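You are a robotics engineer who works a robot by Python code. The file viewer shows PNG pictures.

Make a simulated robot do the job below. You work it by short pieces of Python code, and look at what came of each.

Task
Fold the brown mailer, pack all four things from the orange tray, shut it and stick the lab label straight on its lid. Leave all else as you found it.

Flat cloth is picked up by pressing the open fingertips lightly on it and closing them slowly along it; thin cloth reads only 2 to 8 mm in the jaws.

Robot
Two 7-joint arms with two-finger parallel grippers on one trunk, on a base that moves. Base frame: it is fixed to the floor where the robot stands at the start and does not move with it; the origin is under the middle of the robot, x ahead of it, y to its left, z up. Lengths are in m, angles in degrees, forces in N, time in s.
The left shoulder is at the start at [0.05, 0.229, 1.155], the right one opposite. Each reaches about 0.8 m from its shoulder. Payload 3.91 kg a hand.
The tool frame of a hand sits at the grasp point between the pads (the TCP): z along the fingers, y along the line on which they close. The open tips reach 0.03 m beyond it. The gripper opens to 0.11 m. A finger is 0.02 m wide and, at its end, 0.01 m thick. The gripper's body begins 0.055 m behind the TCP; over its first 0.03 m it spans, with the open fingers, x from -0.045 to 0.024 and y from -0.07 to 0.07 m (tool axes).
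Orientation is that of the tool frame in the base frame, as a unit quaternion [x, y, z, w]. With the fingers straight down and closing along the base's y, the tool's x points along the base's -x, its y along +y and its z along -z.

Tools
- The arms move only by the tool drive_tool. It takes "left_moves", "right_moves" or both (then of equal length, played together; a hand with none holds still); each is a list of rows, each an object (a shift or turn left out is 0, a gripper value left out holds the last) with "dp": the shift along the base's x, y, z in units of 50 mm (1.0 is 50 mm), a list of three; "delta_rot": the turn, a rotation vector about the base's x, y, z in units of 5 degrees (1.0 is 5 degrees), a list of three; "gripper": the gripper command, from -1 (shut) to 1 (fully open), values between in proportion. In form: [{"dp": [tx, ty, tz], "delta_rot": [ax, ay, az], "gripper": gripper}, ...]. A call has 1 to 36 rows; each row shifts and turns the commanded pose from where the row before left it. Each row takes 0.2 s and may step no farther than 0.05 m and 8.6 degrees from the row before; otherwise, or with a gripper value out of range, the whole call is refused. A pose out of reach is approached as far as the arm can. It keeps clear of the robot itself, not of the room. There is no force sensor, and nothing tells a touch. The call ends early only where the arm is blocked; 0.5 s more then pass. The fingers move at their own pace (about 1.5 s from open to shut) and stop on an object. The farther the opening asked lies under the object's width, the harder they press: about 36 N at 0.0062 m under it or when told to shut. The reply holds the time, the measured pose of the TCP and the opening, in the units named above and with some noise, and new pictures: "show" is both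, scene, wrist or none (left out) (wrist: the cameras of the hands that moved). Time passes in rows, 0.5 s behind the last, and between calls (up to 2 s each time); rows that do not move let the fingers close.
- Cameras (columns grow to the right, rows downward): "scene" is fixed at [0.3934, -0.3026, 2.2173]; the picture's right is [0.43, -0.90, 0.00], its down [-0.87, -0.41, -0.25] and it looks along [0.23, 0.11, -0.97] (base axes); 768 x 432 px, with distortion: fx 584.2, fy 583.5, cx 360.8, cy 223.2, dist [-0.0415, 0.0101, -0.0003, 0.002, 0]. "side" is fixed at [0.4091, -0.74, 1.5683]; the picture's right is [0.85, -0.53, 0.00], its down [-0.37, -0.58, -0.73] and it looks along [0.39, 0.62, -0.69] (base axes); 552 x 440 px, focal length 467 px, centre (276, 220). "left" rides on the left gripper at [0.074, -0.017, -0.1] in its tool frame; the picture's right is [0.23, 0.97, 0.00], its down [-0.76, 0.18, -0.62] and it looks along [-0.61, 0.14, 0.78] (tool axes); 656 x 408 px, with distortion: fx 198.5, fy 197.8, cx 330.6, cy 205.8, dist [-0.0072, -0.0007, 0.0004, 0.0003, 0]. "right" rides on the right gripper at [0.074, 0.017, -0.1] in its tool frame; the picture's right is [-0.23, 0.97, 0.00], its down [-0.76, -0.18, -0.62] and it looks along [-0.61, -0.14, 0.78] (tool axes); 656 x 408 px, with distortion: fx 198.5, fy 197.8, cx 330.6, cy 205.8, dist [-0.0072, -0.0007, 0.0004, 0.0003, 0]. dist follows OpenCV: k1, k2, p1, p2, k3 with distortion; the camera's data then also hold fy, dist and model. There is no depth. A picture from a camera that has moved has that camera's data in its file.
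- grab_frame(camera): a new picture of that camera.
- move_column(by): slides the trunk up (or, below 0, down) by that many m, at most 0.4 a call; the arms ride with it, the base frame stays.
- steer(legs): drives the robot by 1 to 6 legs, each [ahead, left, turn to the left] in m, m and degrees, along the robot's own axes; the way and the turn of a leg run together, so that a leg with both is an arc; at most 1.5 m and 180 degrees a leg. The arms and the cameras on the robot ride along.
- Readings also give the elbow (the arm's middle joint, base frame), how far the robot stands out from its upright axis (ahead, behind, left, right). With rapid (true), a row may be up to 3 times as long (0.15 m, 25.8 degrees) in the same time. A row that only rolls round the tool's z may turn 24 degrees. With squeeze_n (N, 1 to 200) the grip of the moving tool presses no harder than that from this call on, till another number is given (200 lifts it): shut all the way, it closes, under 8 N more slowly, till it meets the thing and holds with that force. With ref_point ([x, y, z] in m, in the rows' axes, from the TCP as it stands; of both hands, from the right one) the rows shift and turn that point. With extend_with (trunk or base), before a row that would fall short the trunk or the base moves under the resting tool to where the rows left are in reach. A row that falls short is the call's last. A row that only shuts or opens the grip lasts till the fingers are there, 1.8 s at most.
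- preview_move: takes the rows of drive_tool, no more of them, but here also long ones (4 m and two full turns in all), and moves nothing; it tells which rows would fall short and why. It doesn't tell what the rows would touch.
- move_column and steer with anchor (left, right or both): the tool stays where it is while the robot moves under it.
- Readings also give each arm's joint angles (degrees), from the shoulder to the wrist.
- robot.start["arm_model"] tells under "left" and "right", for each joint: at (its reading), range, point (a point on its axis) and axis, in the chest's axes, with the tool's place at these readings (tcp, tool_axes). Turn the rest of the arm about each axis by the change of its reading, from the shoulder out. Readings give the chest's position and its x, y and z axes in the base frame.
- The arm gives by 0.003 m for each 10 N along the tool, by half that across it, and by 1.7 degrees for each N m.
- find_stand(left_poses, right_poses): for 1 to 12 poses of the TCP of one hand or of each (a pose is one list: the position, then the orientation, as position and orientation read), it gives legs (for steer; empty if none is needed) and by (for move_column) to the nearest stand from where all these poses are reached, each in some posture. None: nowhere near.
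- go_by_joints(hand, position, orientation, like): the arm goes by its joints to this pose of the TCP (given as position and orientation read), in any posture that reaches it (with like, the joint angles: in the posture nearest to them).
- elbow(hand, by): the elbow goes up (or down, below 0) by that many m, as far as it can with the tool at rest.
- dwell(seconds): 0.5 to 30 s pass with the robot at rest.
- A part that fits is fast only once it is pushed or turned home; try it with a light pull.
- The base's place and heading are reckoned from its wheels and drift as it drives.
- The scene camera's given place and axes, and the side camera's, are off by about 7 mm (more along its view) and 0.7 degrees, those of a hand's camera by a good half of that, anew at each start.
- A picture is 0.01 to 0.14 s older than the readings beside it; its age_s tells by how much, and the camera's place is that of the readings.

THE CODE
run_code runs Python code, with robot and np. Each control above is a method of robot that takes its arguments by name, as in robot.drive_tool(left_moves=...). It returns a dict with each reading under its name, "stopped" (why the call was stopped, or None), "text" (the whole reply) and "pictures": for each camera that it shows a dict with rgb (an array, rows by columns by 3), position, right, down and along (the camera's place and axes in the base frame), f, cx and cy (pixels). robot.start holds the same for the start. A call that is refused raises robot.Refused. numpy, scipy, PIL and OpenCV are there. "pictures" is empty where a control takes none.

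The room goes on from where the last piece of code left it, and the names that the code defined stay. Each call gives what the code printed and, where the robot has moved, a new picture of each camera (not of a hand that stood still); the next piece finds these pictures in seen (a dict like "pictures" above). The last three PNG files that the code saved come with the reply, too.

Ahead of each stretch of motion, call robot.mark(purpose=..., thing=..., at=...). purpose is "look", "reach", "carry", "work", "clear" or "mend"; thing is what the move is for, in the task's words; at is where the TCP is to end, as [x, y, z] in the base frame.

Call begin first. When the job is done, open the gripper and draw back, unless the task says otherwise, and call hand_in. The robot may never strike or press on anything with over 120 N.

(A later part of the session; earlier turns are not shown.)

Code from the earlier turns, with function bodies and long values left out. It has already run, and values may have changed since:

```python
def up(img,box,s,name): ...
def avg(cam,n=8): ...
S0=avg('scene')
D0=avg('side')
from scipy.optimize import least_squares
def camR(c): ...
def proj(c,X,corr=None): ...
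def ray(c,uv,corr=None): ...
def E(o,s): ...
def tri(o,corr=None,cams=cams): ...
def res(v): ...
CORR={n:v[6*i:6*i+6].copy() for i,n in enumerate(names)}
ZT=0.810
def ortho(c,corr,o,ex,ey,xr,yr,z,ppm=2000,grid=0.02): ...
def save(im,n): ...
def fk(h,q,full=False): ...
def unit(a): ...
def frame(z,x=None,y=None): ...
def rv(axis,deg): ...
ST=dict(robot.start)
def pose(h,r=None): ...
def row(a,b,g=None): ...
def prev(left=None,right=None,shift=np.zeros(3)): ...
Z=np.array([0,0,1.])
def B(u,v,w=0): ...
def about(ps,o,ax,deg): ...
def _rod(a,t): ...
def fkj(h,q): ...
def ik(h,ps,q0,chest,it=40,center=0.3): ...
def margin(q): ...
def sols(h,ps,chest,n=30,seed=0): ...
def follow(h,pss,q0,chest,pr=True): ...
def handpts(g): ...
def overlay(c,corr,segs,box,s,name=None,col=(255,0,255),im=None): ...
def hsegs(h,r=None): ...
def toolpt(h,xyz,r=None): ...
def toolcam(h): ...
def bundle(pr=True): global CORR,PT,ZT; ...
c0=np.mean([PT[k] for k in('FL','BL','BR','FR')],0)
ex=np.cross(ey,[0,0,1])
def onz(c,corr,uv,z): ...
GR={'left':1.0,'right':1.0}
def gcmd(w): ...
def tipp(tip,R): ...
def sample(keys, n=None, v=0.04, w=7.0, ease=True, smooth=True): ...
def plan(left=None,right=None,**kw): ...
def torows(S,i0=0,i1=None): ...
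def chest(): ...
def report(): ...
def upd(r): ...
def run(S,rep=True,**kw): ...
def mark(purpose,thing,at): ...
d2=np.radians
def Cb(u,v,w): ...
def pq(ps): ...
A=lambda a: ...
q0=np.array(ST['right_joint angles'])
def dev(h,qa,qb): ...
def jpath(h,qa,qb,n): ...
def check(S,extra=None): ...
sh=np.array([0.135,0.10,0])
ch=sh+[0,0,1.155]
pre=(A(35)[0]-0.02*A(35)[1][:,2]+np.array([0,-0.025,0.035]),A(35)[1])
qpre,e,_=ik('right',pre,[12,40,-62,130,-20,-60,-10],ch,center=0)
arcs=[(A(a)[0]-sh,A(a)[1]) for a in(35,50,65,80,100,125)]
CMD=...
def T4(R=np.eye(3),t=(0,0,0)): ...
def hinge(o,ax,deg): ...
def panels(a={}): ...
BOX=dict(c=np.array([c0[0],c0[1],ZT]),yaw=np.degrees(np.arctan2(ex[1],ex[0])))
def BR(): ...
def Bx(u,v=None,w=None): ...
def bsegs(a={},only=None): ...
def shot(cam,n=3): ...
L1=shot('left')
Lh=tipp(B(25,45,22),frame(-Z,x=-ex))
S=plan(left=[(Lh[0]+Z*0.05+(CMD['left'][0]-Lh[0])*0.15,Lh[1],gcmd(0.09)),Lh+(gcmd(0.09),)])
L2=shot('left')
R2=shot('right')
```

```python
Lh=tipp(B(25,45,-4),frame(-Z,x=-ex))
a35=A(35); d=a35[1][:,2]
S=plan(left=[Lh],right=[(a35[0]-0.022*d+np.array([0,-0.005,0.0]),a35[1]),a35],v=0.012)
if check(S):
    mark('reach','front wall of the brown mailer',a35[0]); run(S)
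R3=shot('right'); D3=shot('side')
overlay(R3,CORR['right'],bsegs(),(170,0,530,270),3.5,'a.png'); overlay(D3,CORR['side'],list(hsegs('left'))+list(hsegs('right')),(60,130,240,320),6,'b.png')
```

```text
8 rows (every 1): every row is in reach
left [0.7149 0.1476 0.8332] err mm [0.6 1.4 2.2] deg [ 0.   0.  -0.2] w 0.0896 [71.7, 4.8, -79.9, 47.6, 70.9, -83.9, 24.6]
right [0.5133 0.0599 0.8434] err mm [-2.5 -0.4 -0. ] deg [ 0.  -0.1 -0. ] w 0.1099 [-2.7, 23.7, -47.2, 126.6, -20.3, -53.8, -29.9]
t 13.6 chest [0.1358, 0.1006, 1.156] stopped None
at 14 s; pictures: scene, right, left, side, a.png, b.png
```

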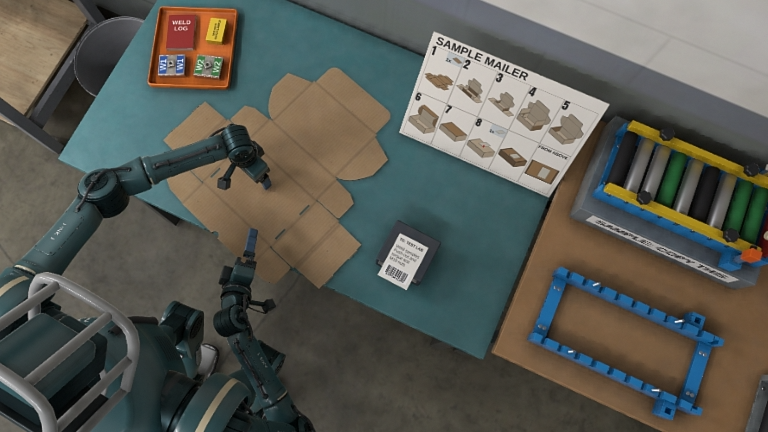

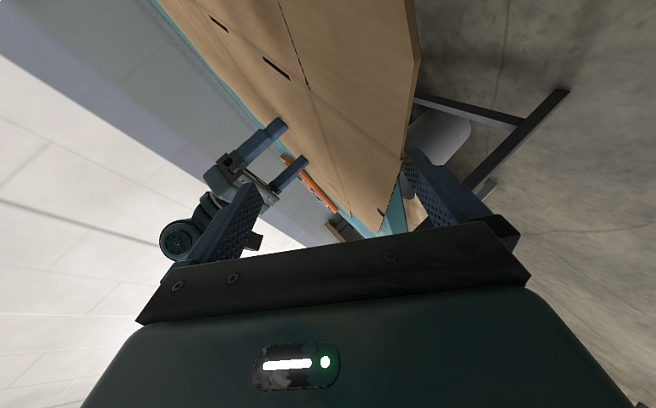

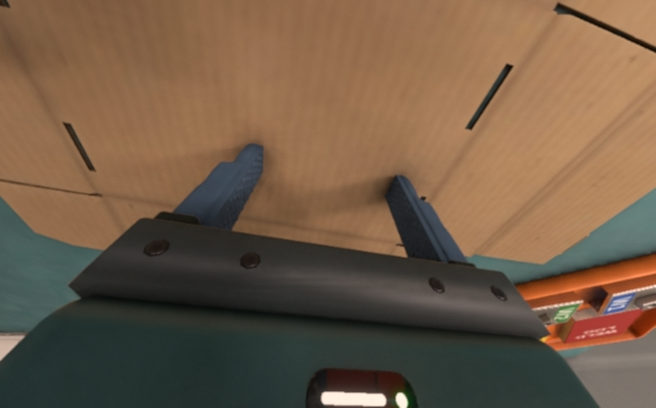

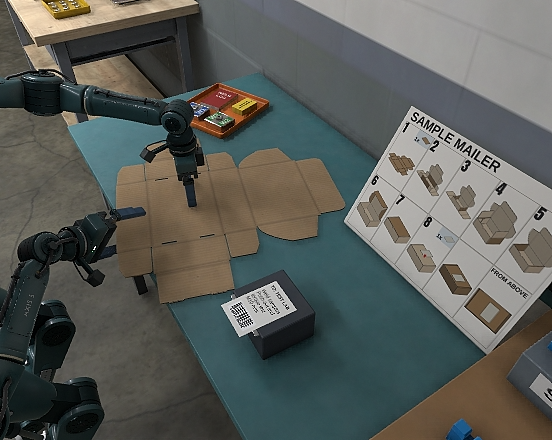

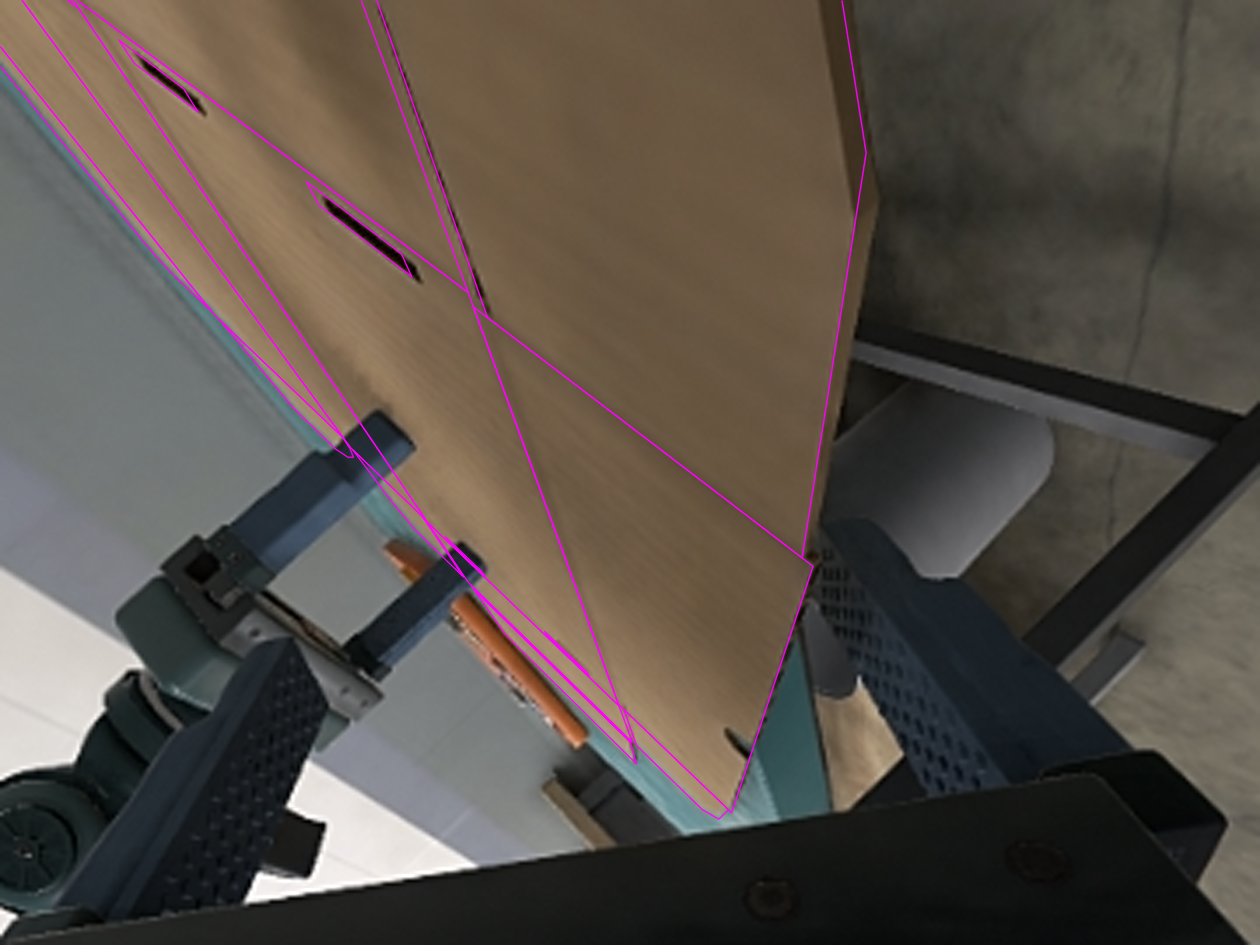

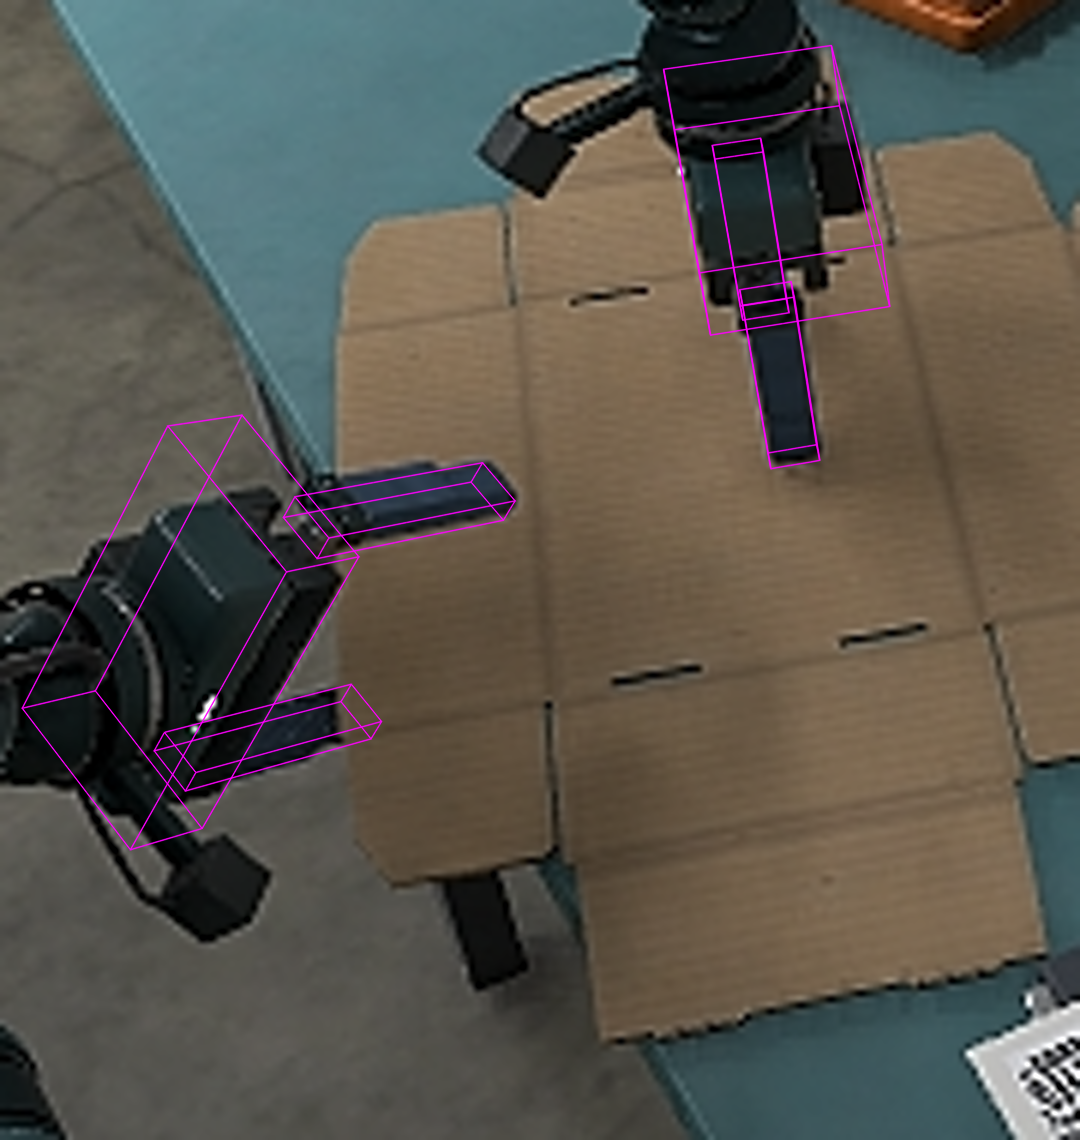

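```python
from scipy.ndimage import map_coordinates
def brown(c):
    im=c['rgb'].astype(float); return (im[...,0]-im[...,1])/(im[...,0]+im[...,1]+20)
def edgepts(a,only):
    out=[]
    for n,p in panels(a).items():
        if n not in only: continue
        cen=p.mean(0)
        for i in range(len(p)):
            A_,B_=p[i],p[(i+1)%len(p)]; L=np.linalg.norm(B_-A_); k=int(L/6)
            for t in (np.arange(k)+.5)/max(k,1):
                if min(t,1-t)*L<5: continue
                x=A_+(B_-A_)*t; tg=(B_-A_)/L; nr=(x-cen)-tg*((x-cen)@tg); out.append((x,tg,unit(nr)))
    return np.array(out)
def fitbox(views,a,only,free=('x','y','yaw'),rng=(4,2.5,2),pr=True):
    a=dict(a)
    def setp(v,base):
        aa=dict(base[2]); BOX['c']=base[0].copy(); BOX['yaw']=base[1]
        for k,x in zip(free,v):
            if k in'xyz': BOX['c']['xyz'.index(k)]+=x/1000
            elif k=='yaw': BOX['yaw']+=x
            else: aa[k]=aa.get(k,0)+x
        return aa
    for r_ in rng:
        Ep=edgepts(a,only); M=[]
        for n,c in views:
            b=brown(c); u0=proj(c,Bx(Ep[:,0]),CORR[n]); tg=proj(c,Bx(Ep[:,0]+Ep[:,1]),CORR[n])-u0; ou=proj(c,Bx(Ep[:,0]+Ep[:,2]),CORR[n])-u0
            nr=np.c_[-tg[:,1],tg[:,0]]; nr/=np.linalg.norm(nr,axis=1)[:,None]; nr*=np.sign((nr*ou).sum(1))[:,None]
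            s=np.arange(-r_-2,r_+2.01,0.25); U=u0[:,None]+nr[:,None]*s[None,:,None]-0.5
            pf=map_coordinates(b,[U[...,1],U[...,0]],order=1,cval=np.nan)
            ins=pf[:,:4].mean(1); out=pf[:,-4:].mean(1); ok=(ins>0.04)&(out<-0.06)&np.isfinite(pf).all(1)
            off=s[0]+0.25*(np.clip((pf-out[:,None])/(ins-out+1e-9)[:,None],0,1).sum(1)-0.5)
            M.append((n,c,ok,u0+nr*np.nan_to_num(off)[:,None],nr))
        base=(BOX['c'].copy(),BOX['yaw'],dict(a))
        def res(v):
            aa=setp(v,base); W=Bx(edgepts(aa,only)[:,0])
            return np.concatenate([((proj(c,W[ok],CORR[n])-u[ok])*nr[ok]).sum(1) for n,c,ok,u,nr in M]+[np.array(v)*0.01])
        sol=least_squares(res,np.zeros(len(free)),loss='soft_l1',f_scale=0.4,diff_step=None); a=setp(sol.x,base)
    if pr: print('box',BOX['c'].round(4),round(BOX['yaw'],2),{k:round(x,1) for k,x in a.items()},'n',[int(m[2].sum()) for m in M],'rms %.2f'%np.sqrt(np.mean(sol.fun**2)))
    return a
ALL=[n for n in panels() if not n.startswith('slot')]
fitbox([('scene',S0),('side',D0)],{},ALL)
ZT=0.8035; 
S3=shot('scene'); L3=shot('left')
fitbox([('scene',S3),('side',D3)],{},ALL); keep=dict(BOX)
fitbox([('left',L3)],{},ALL,free=('x','y','z','yaw'),rng=(8,4,3))
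BOX.update(keep)
r=robot.grab_frame(camera='scene'); print(r.keys())
```

```text
box [0.6775 0.1093 0.805 ] -17.59 {} n [221, 227] rms 0.80
box [0.6807 0.1103 0.805 ] -18.12 {} n [240, 198] rms 0.84
box [0.6803 0.1128 0.8046] -18.05 {} n [35] rms 0.56
dict_keys(['stopped', 'text', 'taken', 'pictures'])
at 14 s; pictures: none, as the robot has not moved
```

```python
BOX=dict(c=np.array([0.680,0.112,0.8035]),yaw=-18.15)
def U(): return BR()[:,0]
def V(): return BR()[:,1]
zf=U()*np.cos(d2(35))+V()*np.sin(d2(35)); pin=tipp(Bx(-128,-80,-1.5),frame(zf,x=-V())); HF=Bx(-81,0,-1.5); VF=V()
A=lambda a:about(pin,HF,VF,a)
mark('work','fold up the front wall of the brown mailer',A(112)[0])
S=plan(right=[A(35)+(0.2,),A(37)+(-1,)],ease=False,n=7)
S['right']+= [A(a)+(-1,) for a in np.r_[38,41,np.linspace(46,106,11),110,112]]
if check(S): run(S)
Rf=shot('right'); Df=shot('side')
overlay(Df,CORR['side'],bsegs({'F':112},['base','F','eFL','eFR']),(80,120,260,320),5,'a.png')
```

```text
22 rows (every 1): every row is in reach
left [0.7147 0.1476 0.8332] err mm [0.4 1.4 2.2] deg [ 0.   0.  -0.2] w 0.0893 [71.7, 4.9, -79.9, 47.8, 70.9, -84.0, 24.6]
right [0.5999 0.0373 0.8736] err mm [1.7 0.8 5.2] deg [-0.1 -0.6  0.5] w 0.0027 [31.9, 11.8, -21.3, 89.9, 63.2, -101.2, -29.6]
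t 18.4 chest [0.1345, 0.0995, 1.1547] stopped None
at 18 s; pictures: scene, right, side, a.png
```

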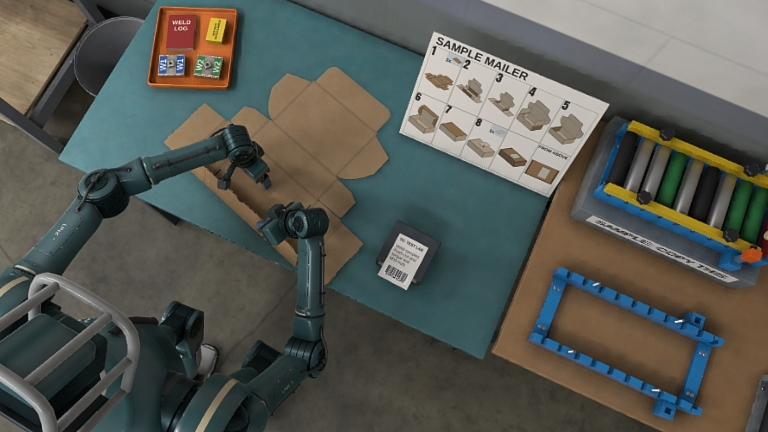

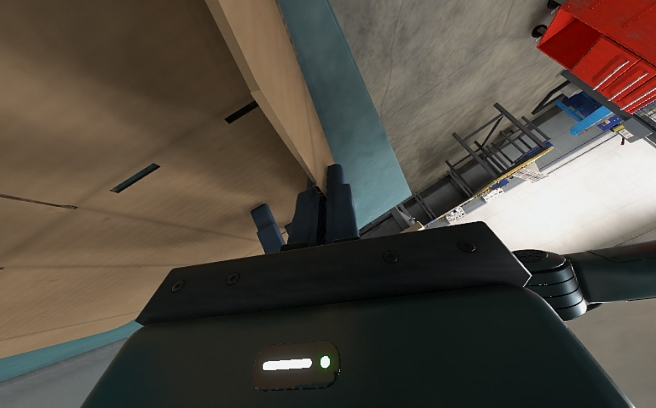

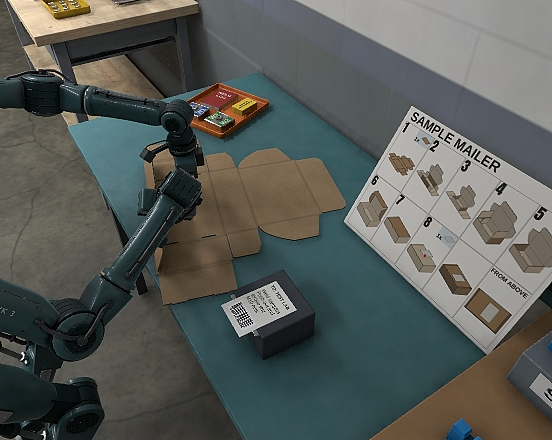

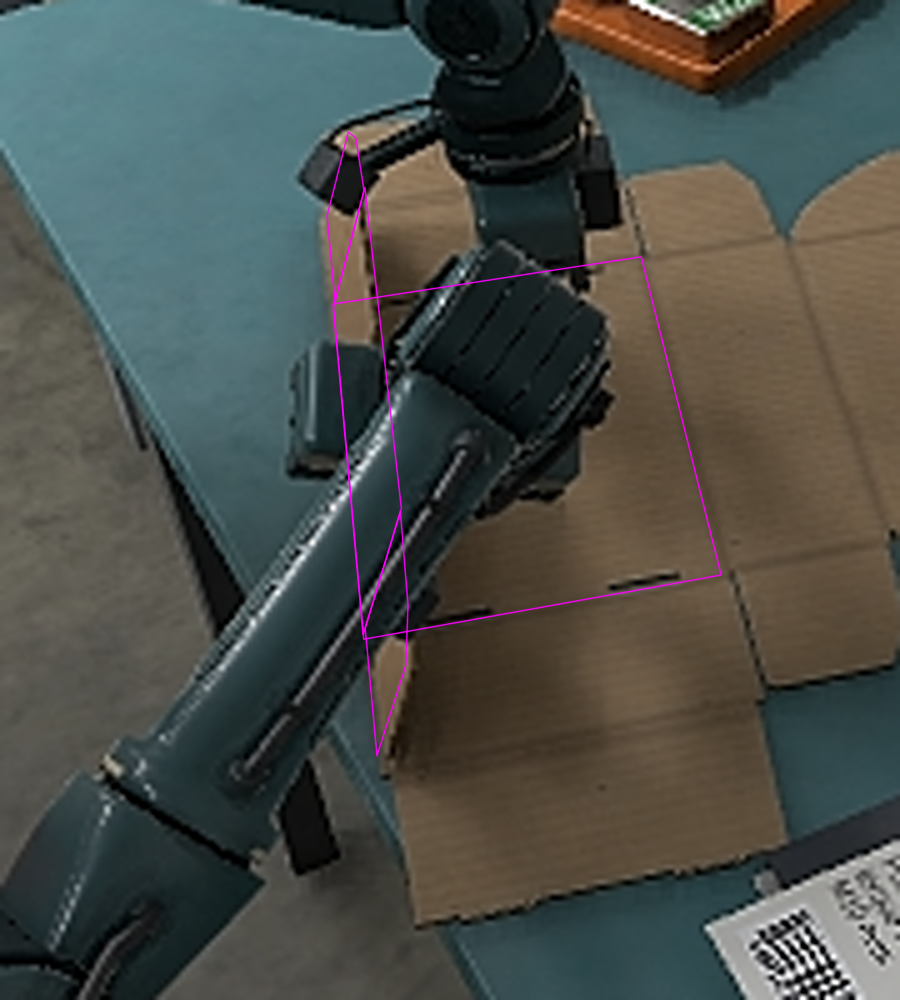

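```python
S=dict(right=[(CMD['right'][0]+Z*0.002,CMD['right'][1],gcmd(0.095))])
run(S)
Rf=shot('right'); Df=shot('side'); Sf=shot('scene'); Lf=shot('left')
FLAT=[n for n in ALL if n not in('F','eFL','eFR')]
fitbox([('scene',Sf),('side',Df)],{},FLAT,rng=(5,3,2)); BOX['c']+=[-.0007,.0017,0]
im=overlay(Df,CORR['side'],bsegs({'F':90},['base','F','eFL','eFR']),(90,120,230,320),5); im2=overlay(Sf,CORR['scene'],bsegs({'F':90},['base','F','eFL','eFR']),(160,110,330,310),5)
save(np.hstack([im,im2]),'a.png')
overlay(Rf,CORR['right'],bsegs({'F':90},['base','F','eFL','eFR','slotR1','slotR-1']),(0,0,656,300),2,'b.png')
```

```text
left [0.715  0.1477 0.8332] err mm [0.7 1.5 2.2] deg [ 0.   0.  -0.2] w 0.0894 [71.7, 4.9, -79.9, 47.8, 70.9, -84.0, 24.6]
right [0.5976 0.0382 0.8708] err mm [-0.6  1.7  0.4] deg [ 0.2 -0.   0.1] w 0.0841 [31.3, 11.7, -21.2, 90.0, 63.1, -101.0, -29.1]
t 19.5 chest [0.1347, 0.0993, 1.1546] stopped None
box [0.6945 0.1045 0.8035] -14.38 {} n [217, 166] rms 0.88
at 20 s; pictures: scene, right, side, a.png, b.png
```

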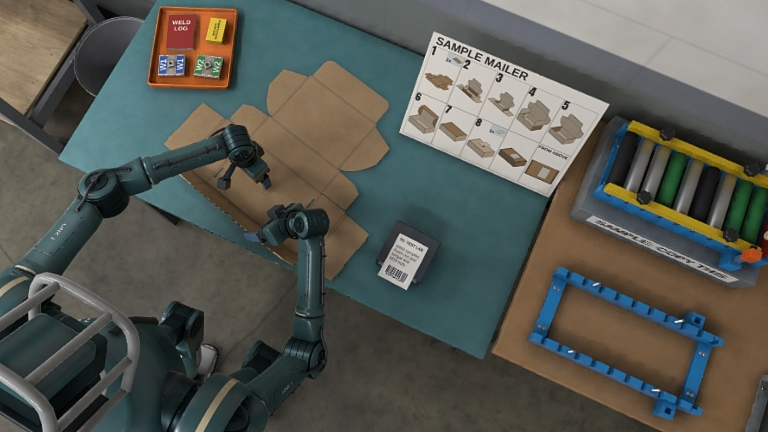

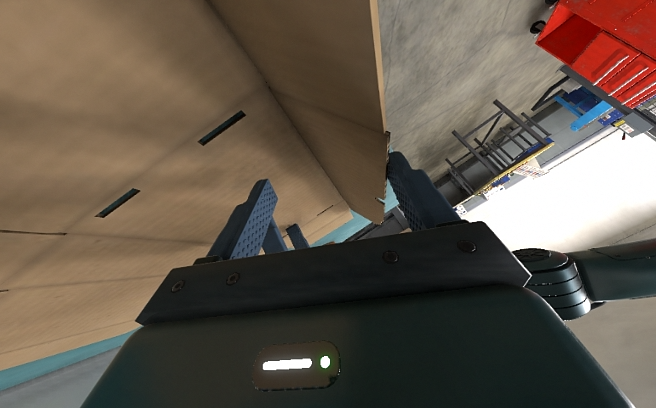

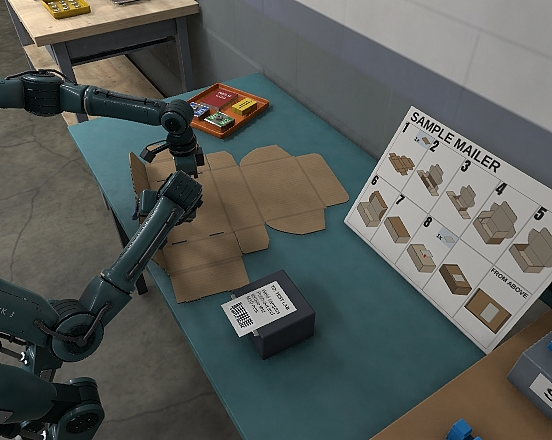

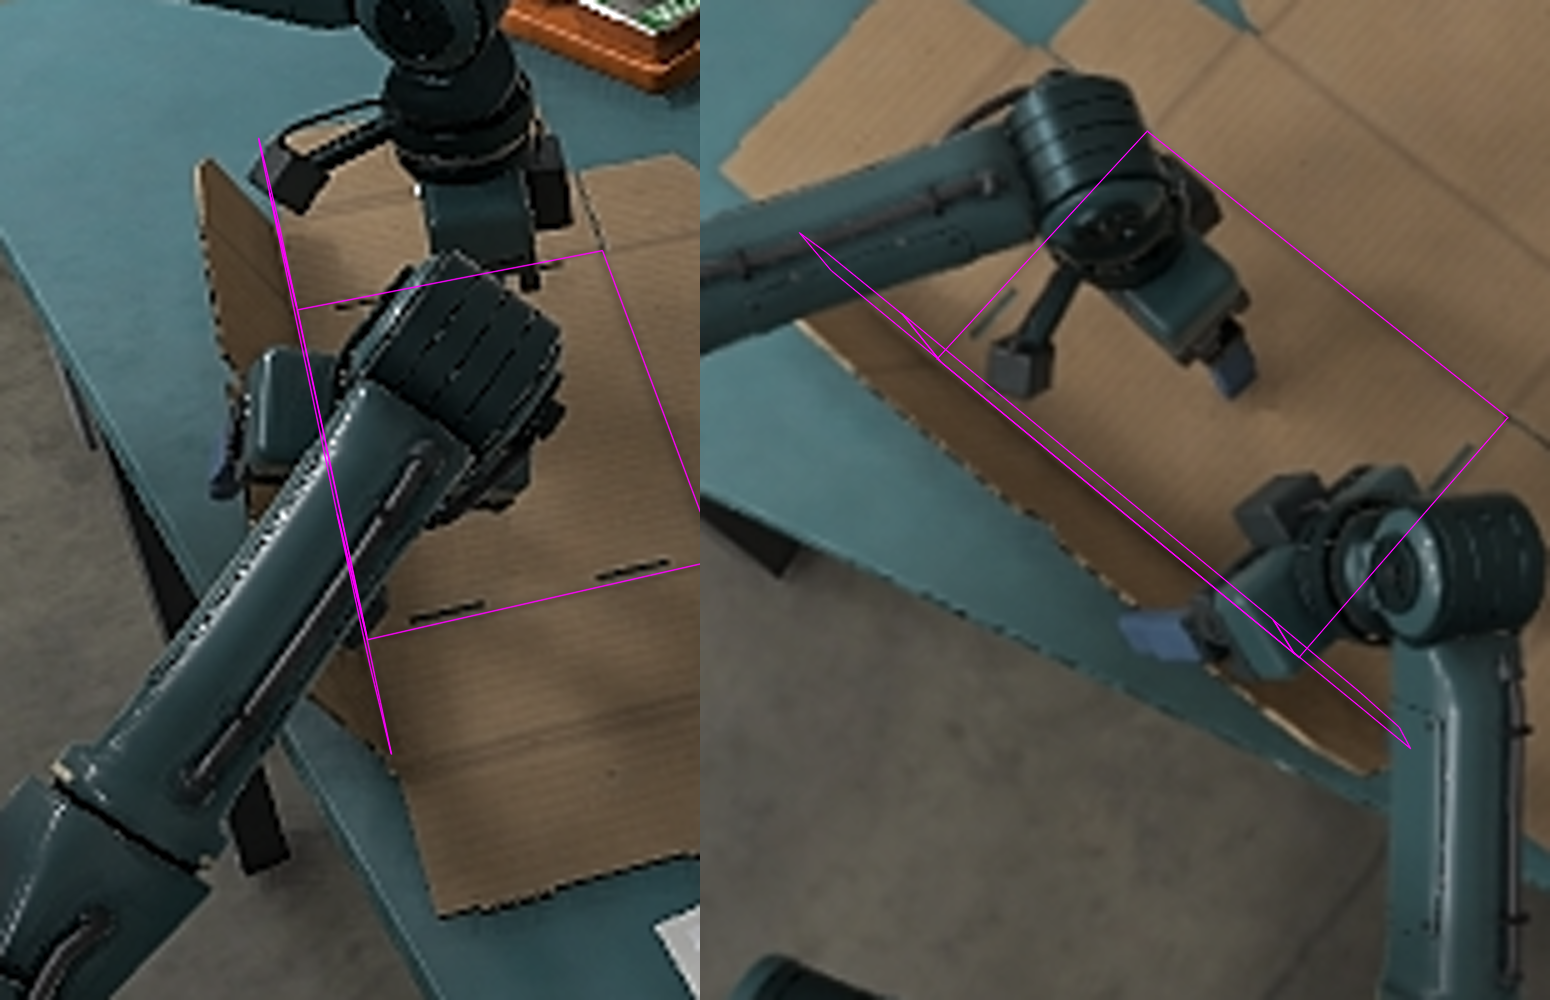

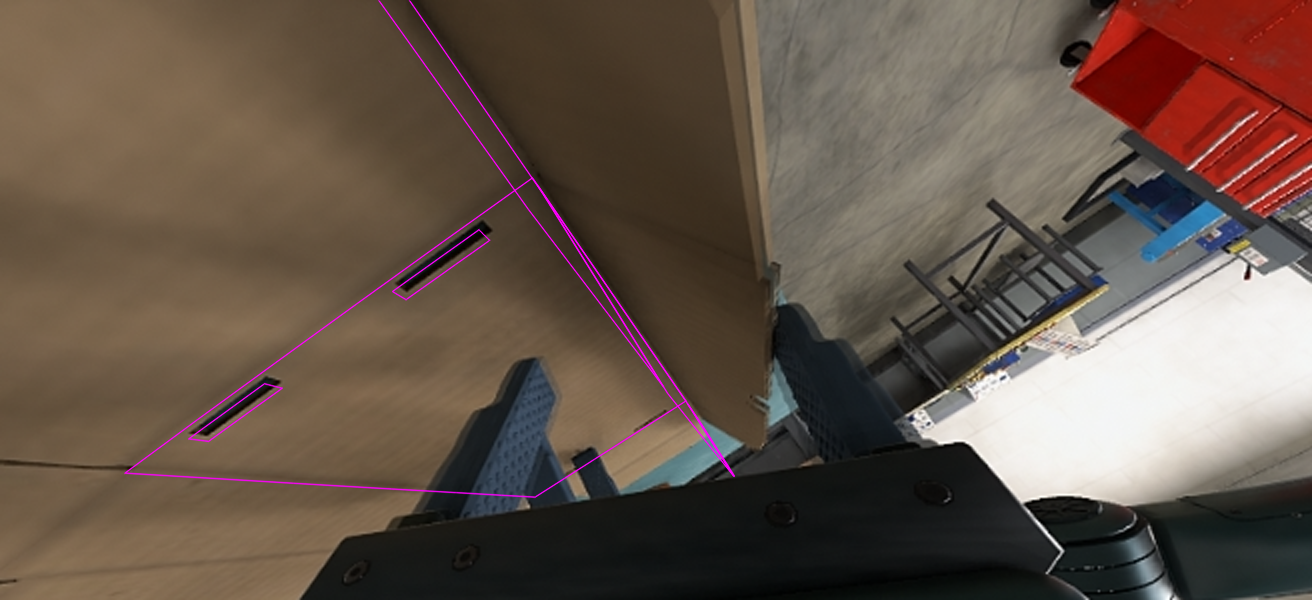

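```python
ims=[]
for c,n,box,s in((Df,'side',(110,140,190,290),6),(Sf,'scene',(170,150,310,300),6)):
    im=None
    for F,col in((50,(255,255,0)),(60,(255,0,255)),(70,(0,255,255))):
        im=overlay(c,CORR[n],bsegs({'F':F},['F','eFL','eFR']),box,s,col=col,im=im)
    ims.append(im)
save(np.hstack(ims),'a.png')
overlay(Lf,CORR['left'],bsegs({'F':60},['base','slotL1','slotL-1','slotR1','slotR-1','sL','iL']),(0,0,656,280),2.2,'b.png')
up(Rf['rgb'],(190,100,480,260),5,'c.png')
for h in('left','right'):
    T,A_,J,P_=fkj(h,ST[h+'_joint angles']); print(h,(T@np.array(ST['chest axes'])+chest()).round(4),ST[h+'_position'])
print(ST['text'])
```

```text
left [0.7134 0.1465 0.8321] [0.715, 0.1477, 0.8332]
right [0.597  0.0366 0.8695] [0.5976, 0.0382, 0.8708]
time_s: 19.5
left_position: [0.715, 0.1477, 0.8332]
left_orientation: [0.156, 0.988, 0.0, 0.0]
left_grip_width: 0.0894
left_joint angles: [71.7, 4.9, -79.9, 47.8, 70.9, -84.0, 24.6]
left_elbow: [0.4831, 0.3361, 1.0614]
right_position: [0.5976, 0.0382, 0.8708]
right_orientation: [-0.504, 0.791, 0.322, 0.133]
right_grip_width: 0.0841
right_joint angles: [31.3, 11.7, -21.2, 90.0, 63.1, -101.0, -29.1]
right_elbow: [0.358, -0.1864, 0.9041]
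right joints allow a turn about the tool's z of: [210.0, -150.0]
trunk travel left (down, up): [-0.375, 0.128]
robot x, y, heading: [0.1363, 0.1016, -0.4]
stands out: [0.627, 0.295, 0.304, 0.347]
chest position: [0.1347, 0.0993, 1.1546]
chest axes: [[1.0, -0.0044, 0.0002], [0.0044, 1.0, 0.0], [-0.0002, 0.0, 1.0]]
at 20 s; pictures: a.png, b.png, c.png
```

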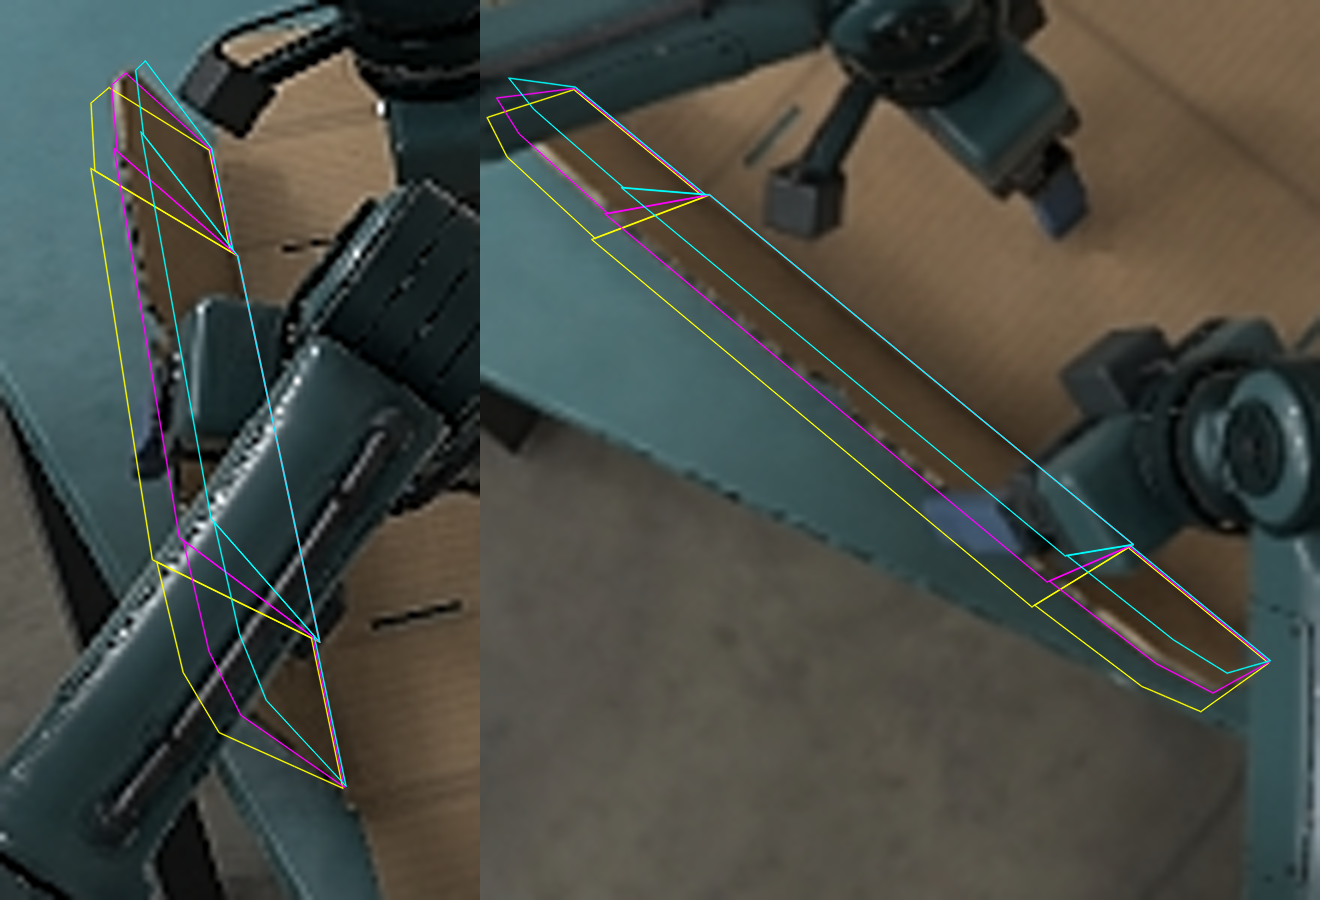

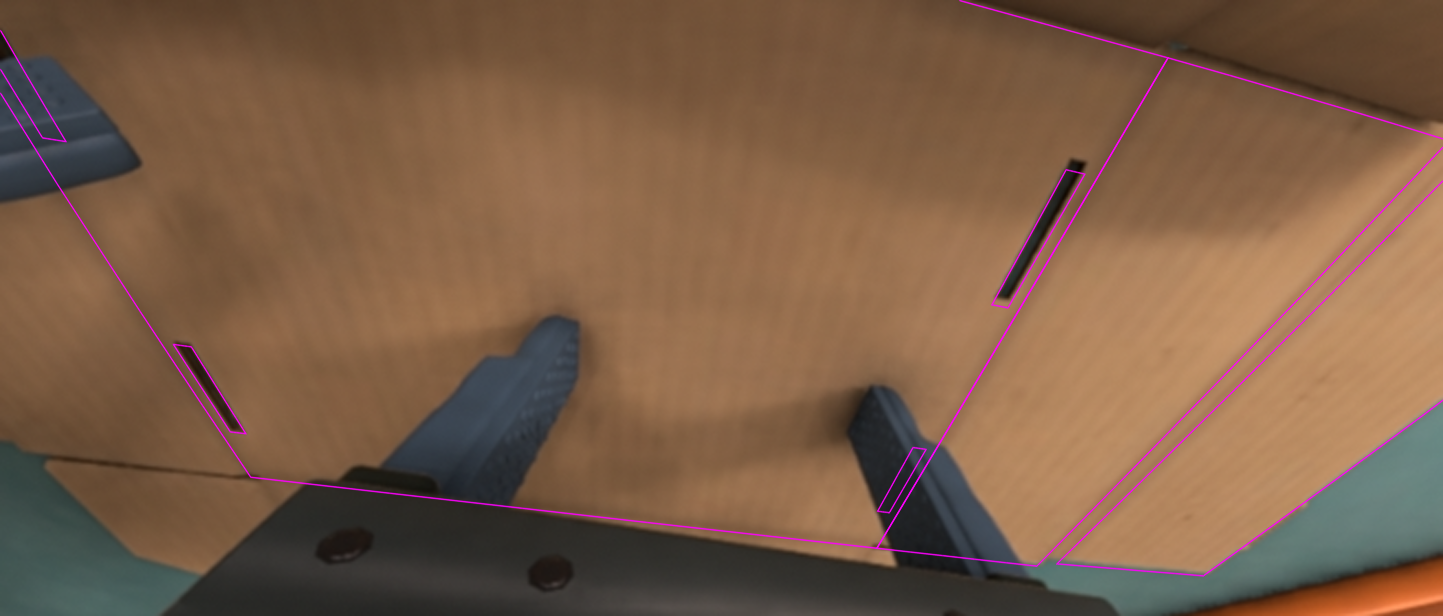

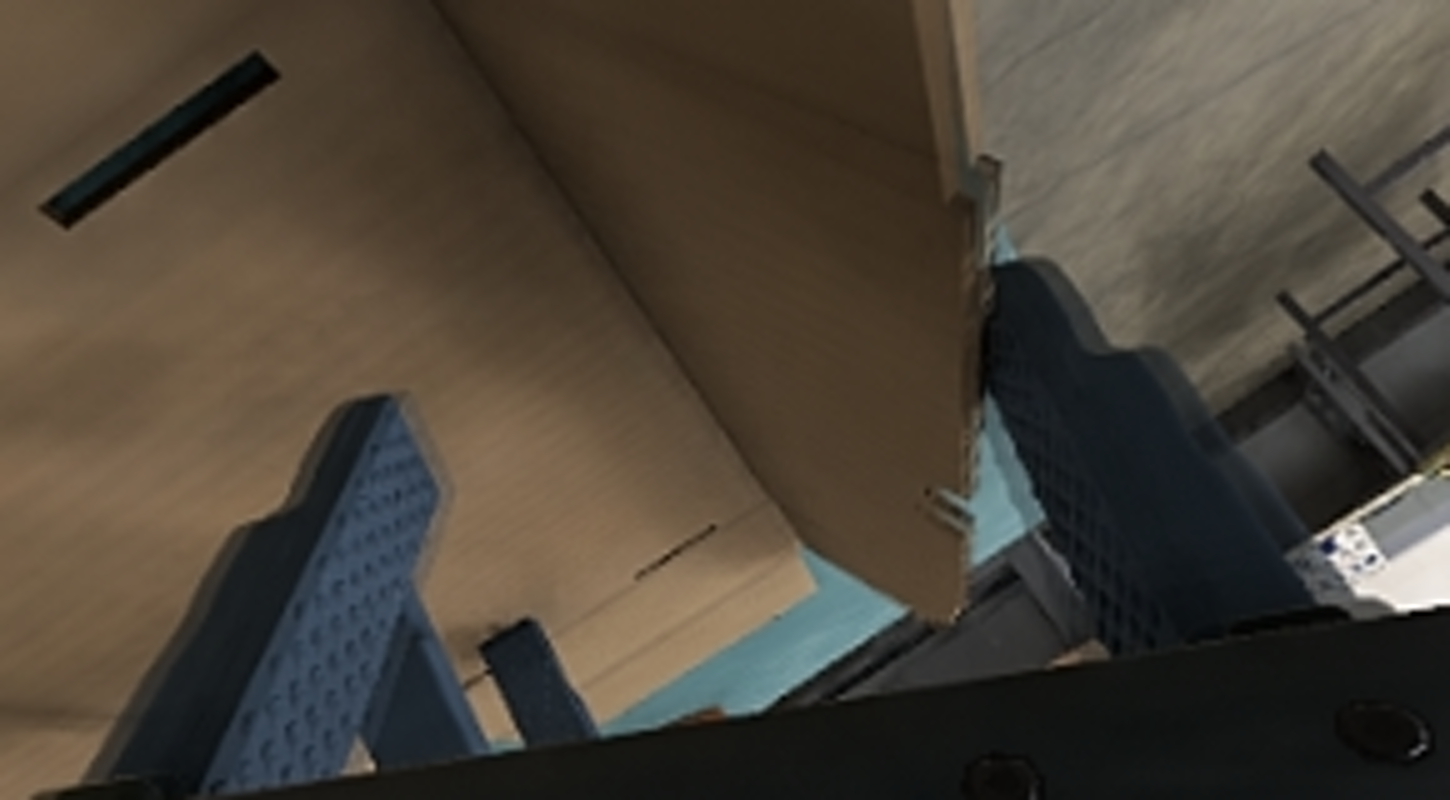

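```python
def shot(cam,n=1):
    fs=[robot.grab_frame(camera=cam)['pictures'][cam] for i in range(n)]; d=dict(fs[-1])
    d['rgb']=np.mean([p['rgb'].astype(float) for p in fs],0).round().astype(np.uint8)
    for k in('position','right','down','along'): d[k]=np.mean([p[k] for p in fs],0)
    return d
Rf=shot('right'); Df=shot('side'); Sf=shot('scene'); Lf=shot('left')
a=fitbox([('scene',Sf),('side',Df)],{'F':61},ALL,free=('x','y','yaw','F'),rng=(4,3,2)); BOX['c']+=[-.0007,.0017,0]
up(Rf['rgb'],(190,60,480,260),4,'c.png')
for i in range(4): print(shot('left')['position'],shot('right')['position'])
```

```text
box [0.6943 0.1041 0.8035] -14.34 {'F': np.float64(60.2)} n [275, 213] rms 0.84
[0.6398 0.1535 0.9345] [ 0.5616 -0.0753  0.913 ]
[0.6398 0.1535 0.9345] [ 0.5616 -0.0753  0.913 ]
[0.6398 0.1535 0.9345] [ 0.5616 -0.0753  0.913 ]
[0.6398 0.1535 0.9345] [ 0.5616 -0.0753  0.913 ]
at 20 s; pictures: c.png
```

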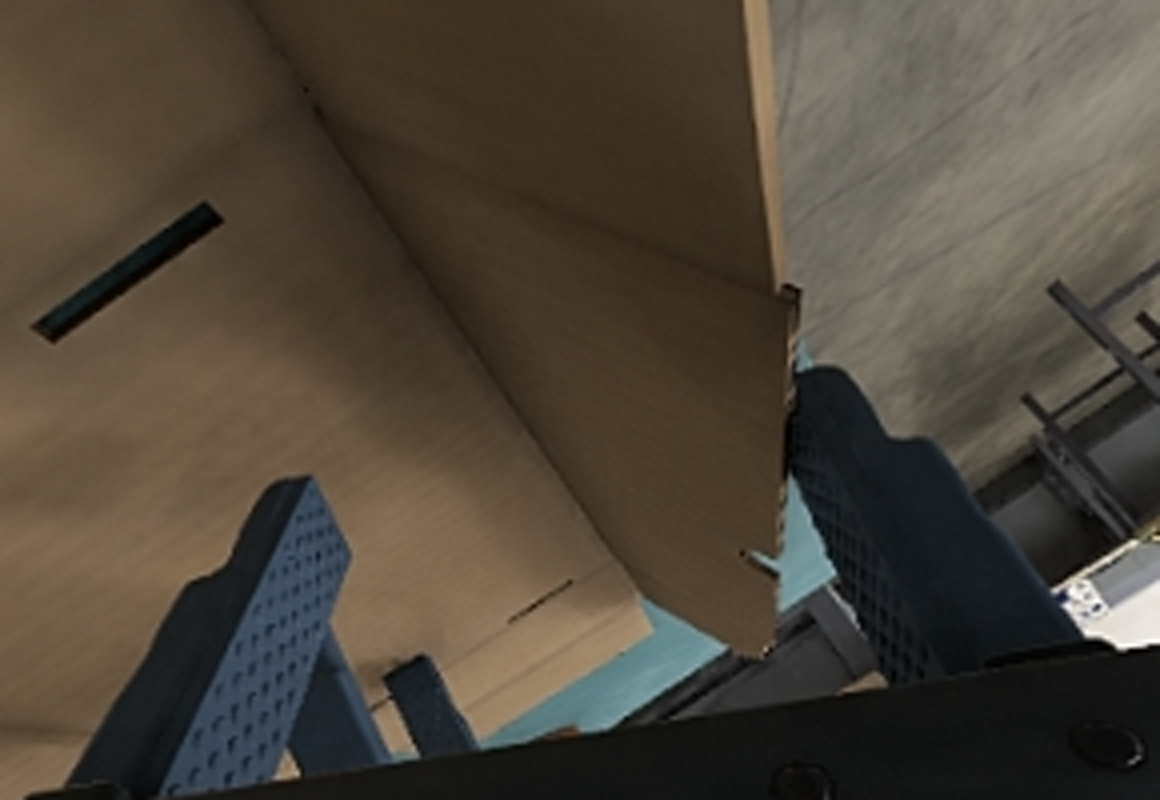

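```python
def at(pt_world,R,tool_mm): return (np.array(pt_world)-R@(np.array(tool_mm,float)/1000),R)
def tob(p): return (np.array(p)-BOX['c'])@BR()*1000
def Rfw(a,lean=35): return rv(V(),a)@frame(U()*np.cos(d2(lean))+V()*np.sin(d2(lean)),x=-V())
g=0.08; Q=(10,g*500,30)
now=tob(CMD['right'][0]+CMD['right'][1]@np.array([10,42,30])/1000); print('corner now',now.round(1))
def fw(a,r,v,off=1.5): # point on the outer face of the front wall
    return Bx(-81-r*np.cos(d2(a))-off*np.sin(d2(a)),v,-1.5+r*np.sin(d2(a))-off*np.cos(d2(a)))
vq=now[1]
keys=[at(fw(60,56,vq,8),Rfw(104),Q)+(gcmd(g),),at(fw(80,54,vq,2),Rfw(92),Q),at(fw(100,54,vq),Rfw(85),Q),at(fw(120,54,vq),Rfw(82),Q),at(fw(142,54,vq),Rfw(82),Q)]
S=plan(right=keys,v=0.012,w=5); n=len(S['right'])
lp=CMD['left']; S['left']=[(lp[0]-Z*0.0045*min(1,(i+1)/2),lp[1],GR['left']) for i in range(n)]
if check(S):
    mark('work','crease the front wall of the brown mailer',keys[-1][0]); run(S)
    Df=shot('side'); Sf=shot('scene')
    a=fitbox([('scene',Sf),('side',Df)],{},FLAT,rng=(4,3,2)); BOX['c']+=[-.0007,.0017,0]
    overlay(Df,CORR['side'],bsegs({'F':142},['base','F','eFL','eFR']),(90,120,260,320),4,'a.png')
```

```text
corner now [-124.8  -78.4   54.5]
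11 rows (every 1): every row is in reach
left [0.7144 0.1467 0.833 ] err mm [0.1 0.5 6.5] deg [-0.  -0.2 -0. ] w 0.0894 [71.7, 4.6, -79.8, 47.2, 70.7, -83.7, 24.5]
right [0.6663 0.0228 0.875 ] err mm [-1.8  0.7  3. ] deg [0.3 0.2 0.1] w 0.0806 [34.6, 15.4, -26.6, 90.9, 50.3, -85.1, -45.9]
t 22.2 chest [0.1335, 0.1004, 1.1546] stopped None
box [0.6965 0.1031 0.8035] -13.12 {} n [264, 194] rms 0.95
at 22 s; pictures: scene, right, side, a.png
```

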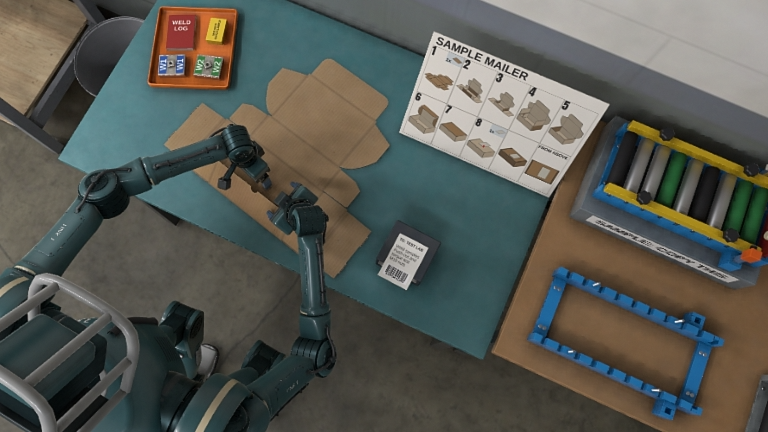

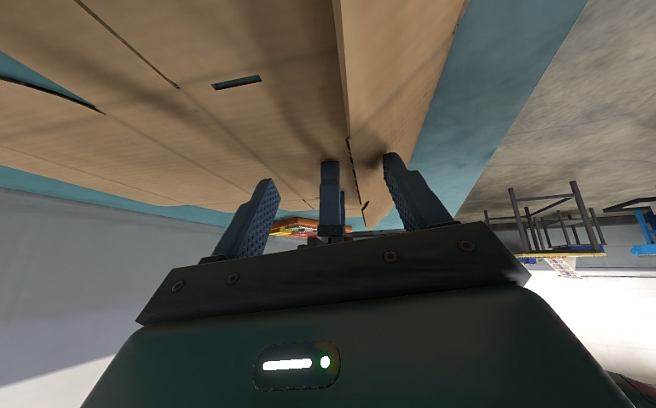

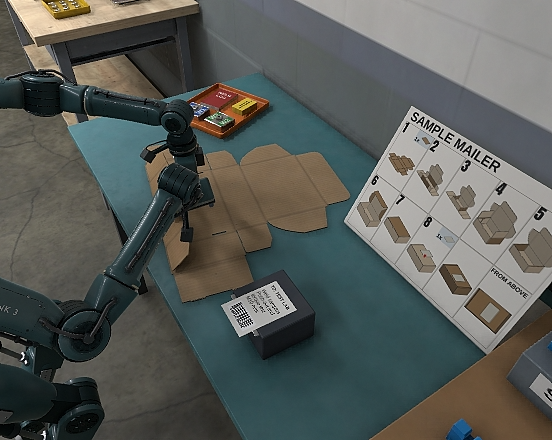

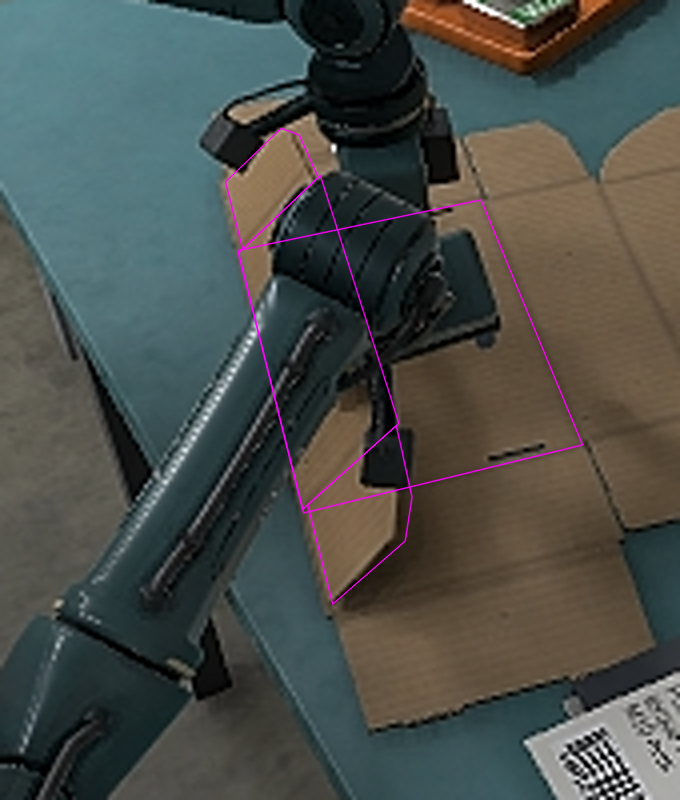

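```python
keys=[at(fw(a_,54,vq),Rfw(p_),Q) for a_,p_ in((120,82),(100,82),(80,78),(60,70))]
S=plan(right=keys,v=0.018,w=6)
mark('work','ease off the front wall of the brown mailer',keys[-1][0]); run(S)
Df=shot('side'); Sf=shot('scene'); Rf=shot('right')
a=fitbox([('scene',Sf),('side',Df)],{'F':70},ALL,free=('x','y','yaw','F'),rng=(6,4,3,2)); BOX['c']+=[-.0007,.0017,0]
overlay(Df,CORR['side'],bsegs(a,['base','F','eFL','eFR']),(90,120,260,320),4,'a.png')
```

```text
left [0.7144 0.1466 0.833 ] err mm [0.1 0.4 6.5] deg [ 0.1 -0.1 -0. ] w 0.0894 [71.7, 4.6, -79.8, 47.3, 70.8, -83.8, 24.6]
right [0.5955 0.0381 0.8905] err mm [-0.5 -0.1  0.3] deg [0.2 0.1 0. ] w 0.0802 [23.3, 19.5, -29.9, 114.6, 39.2, -83.0, -40.1]
t 24.7 chest [0.134, 0.1003, 1.1547] stopped None
box [0.6982 0.1033 0.8035] -13.33 {'F': np.float64(62.9)} n [266, 205] rms 0.85
at 25 s; pictures: scene, right, side, a.png
```

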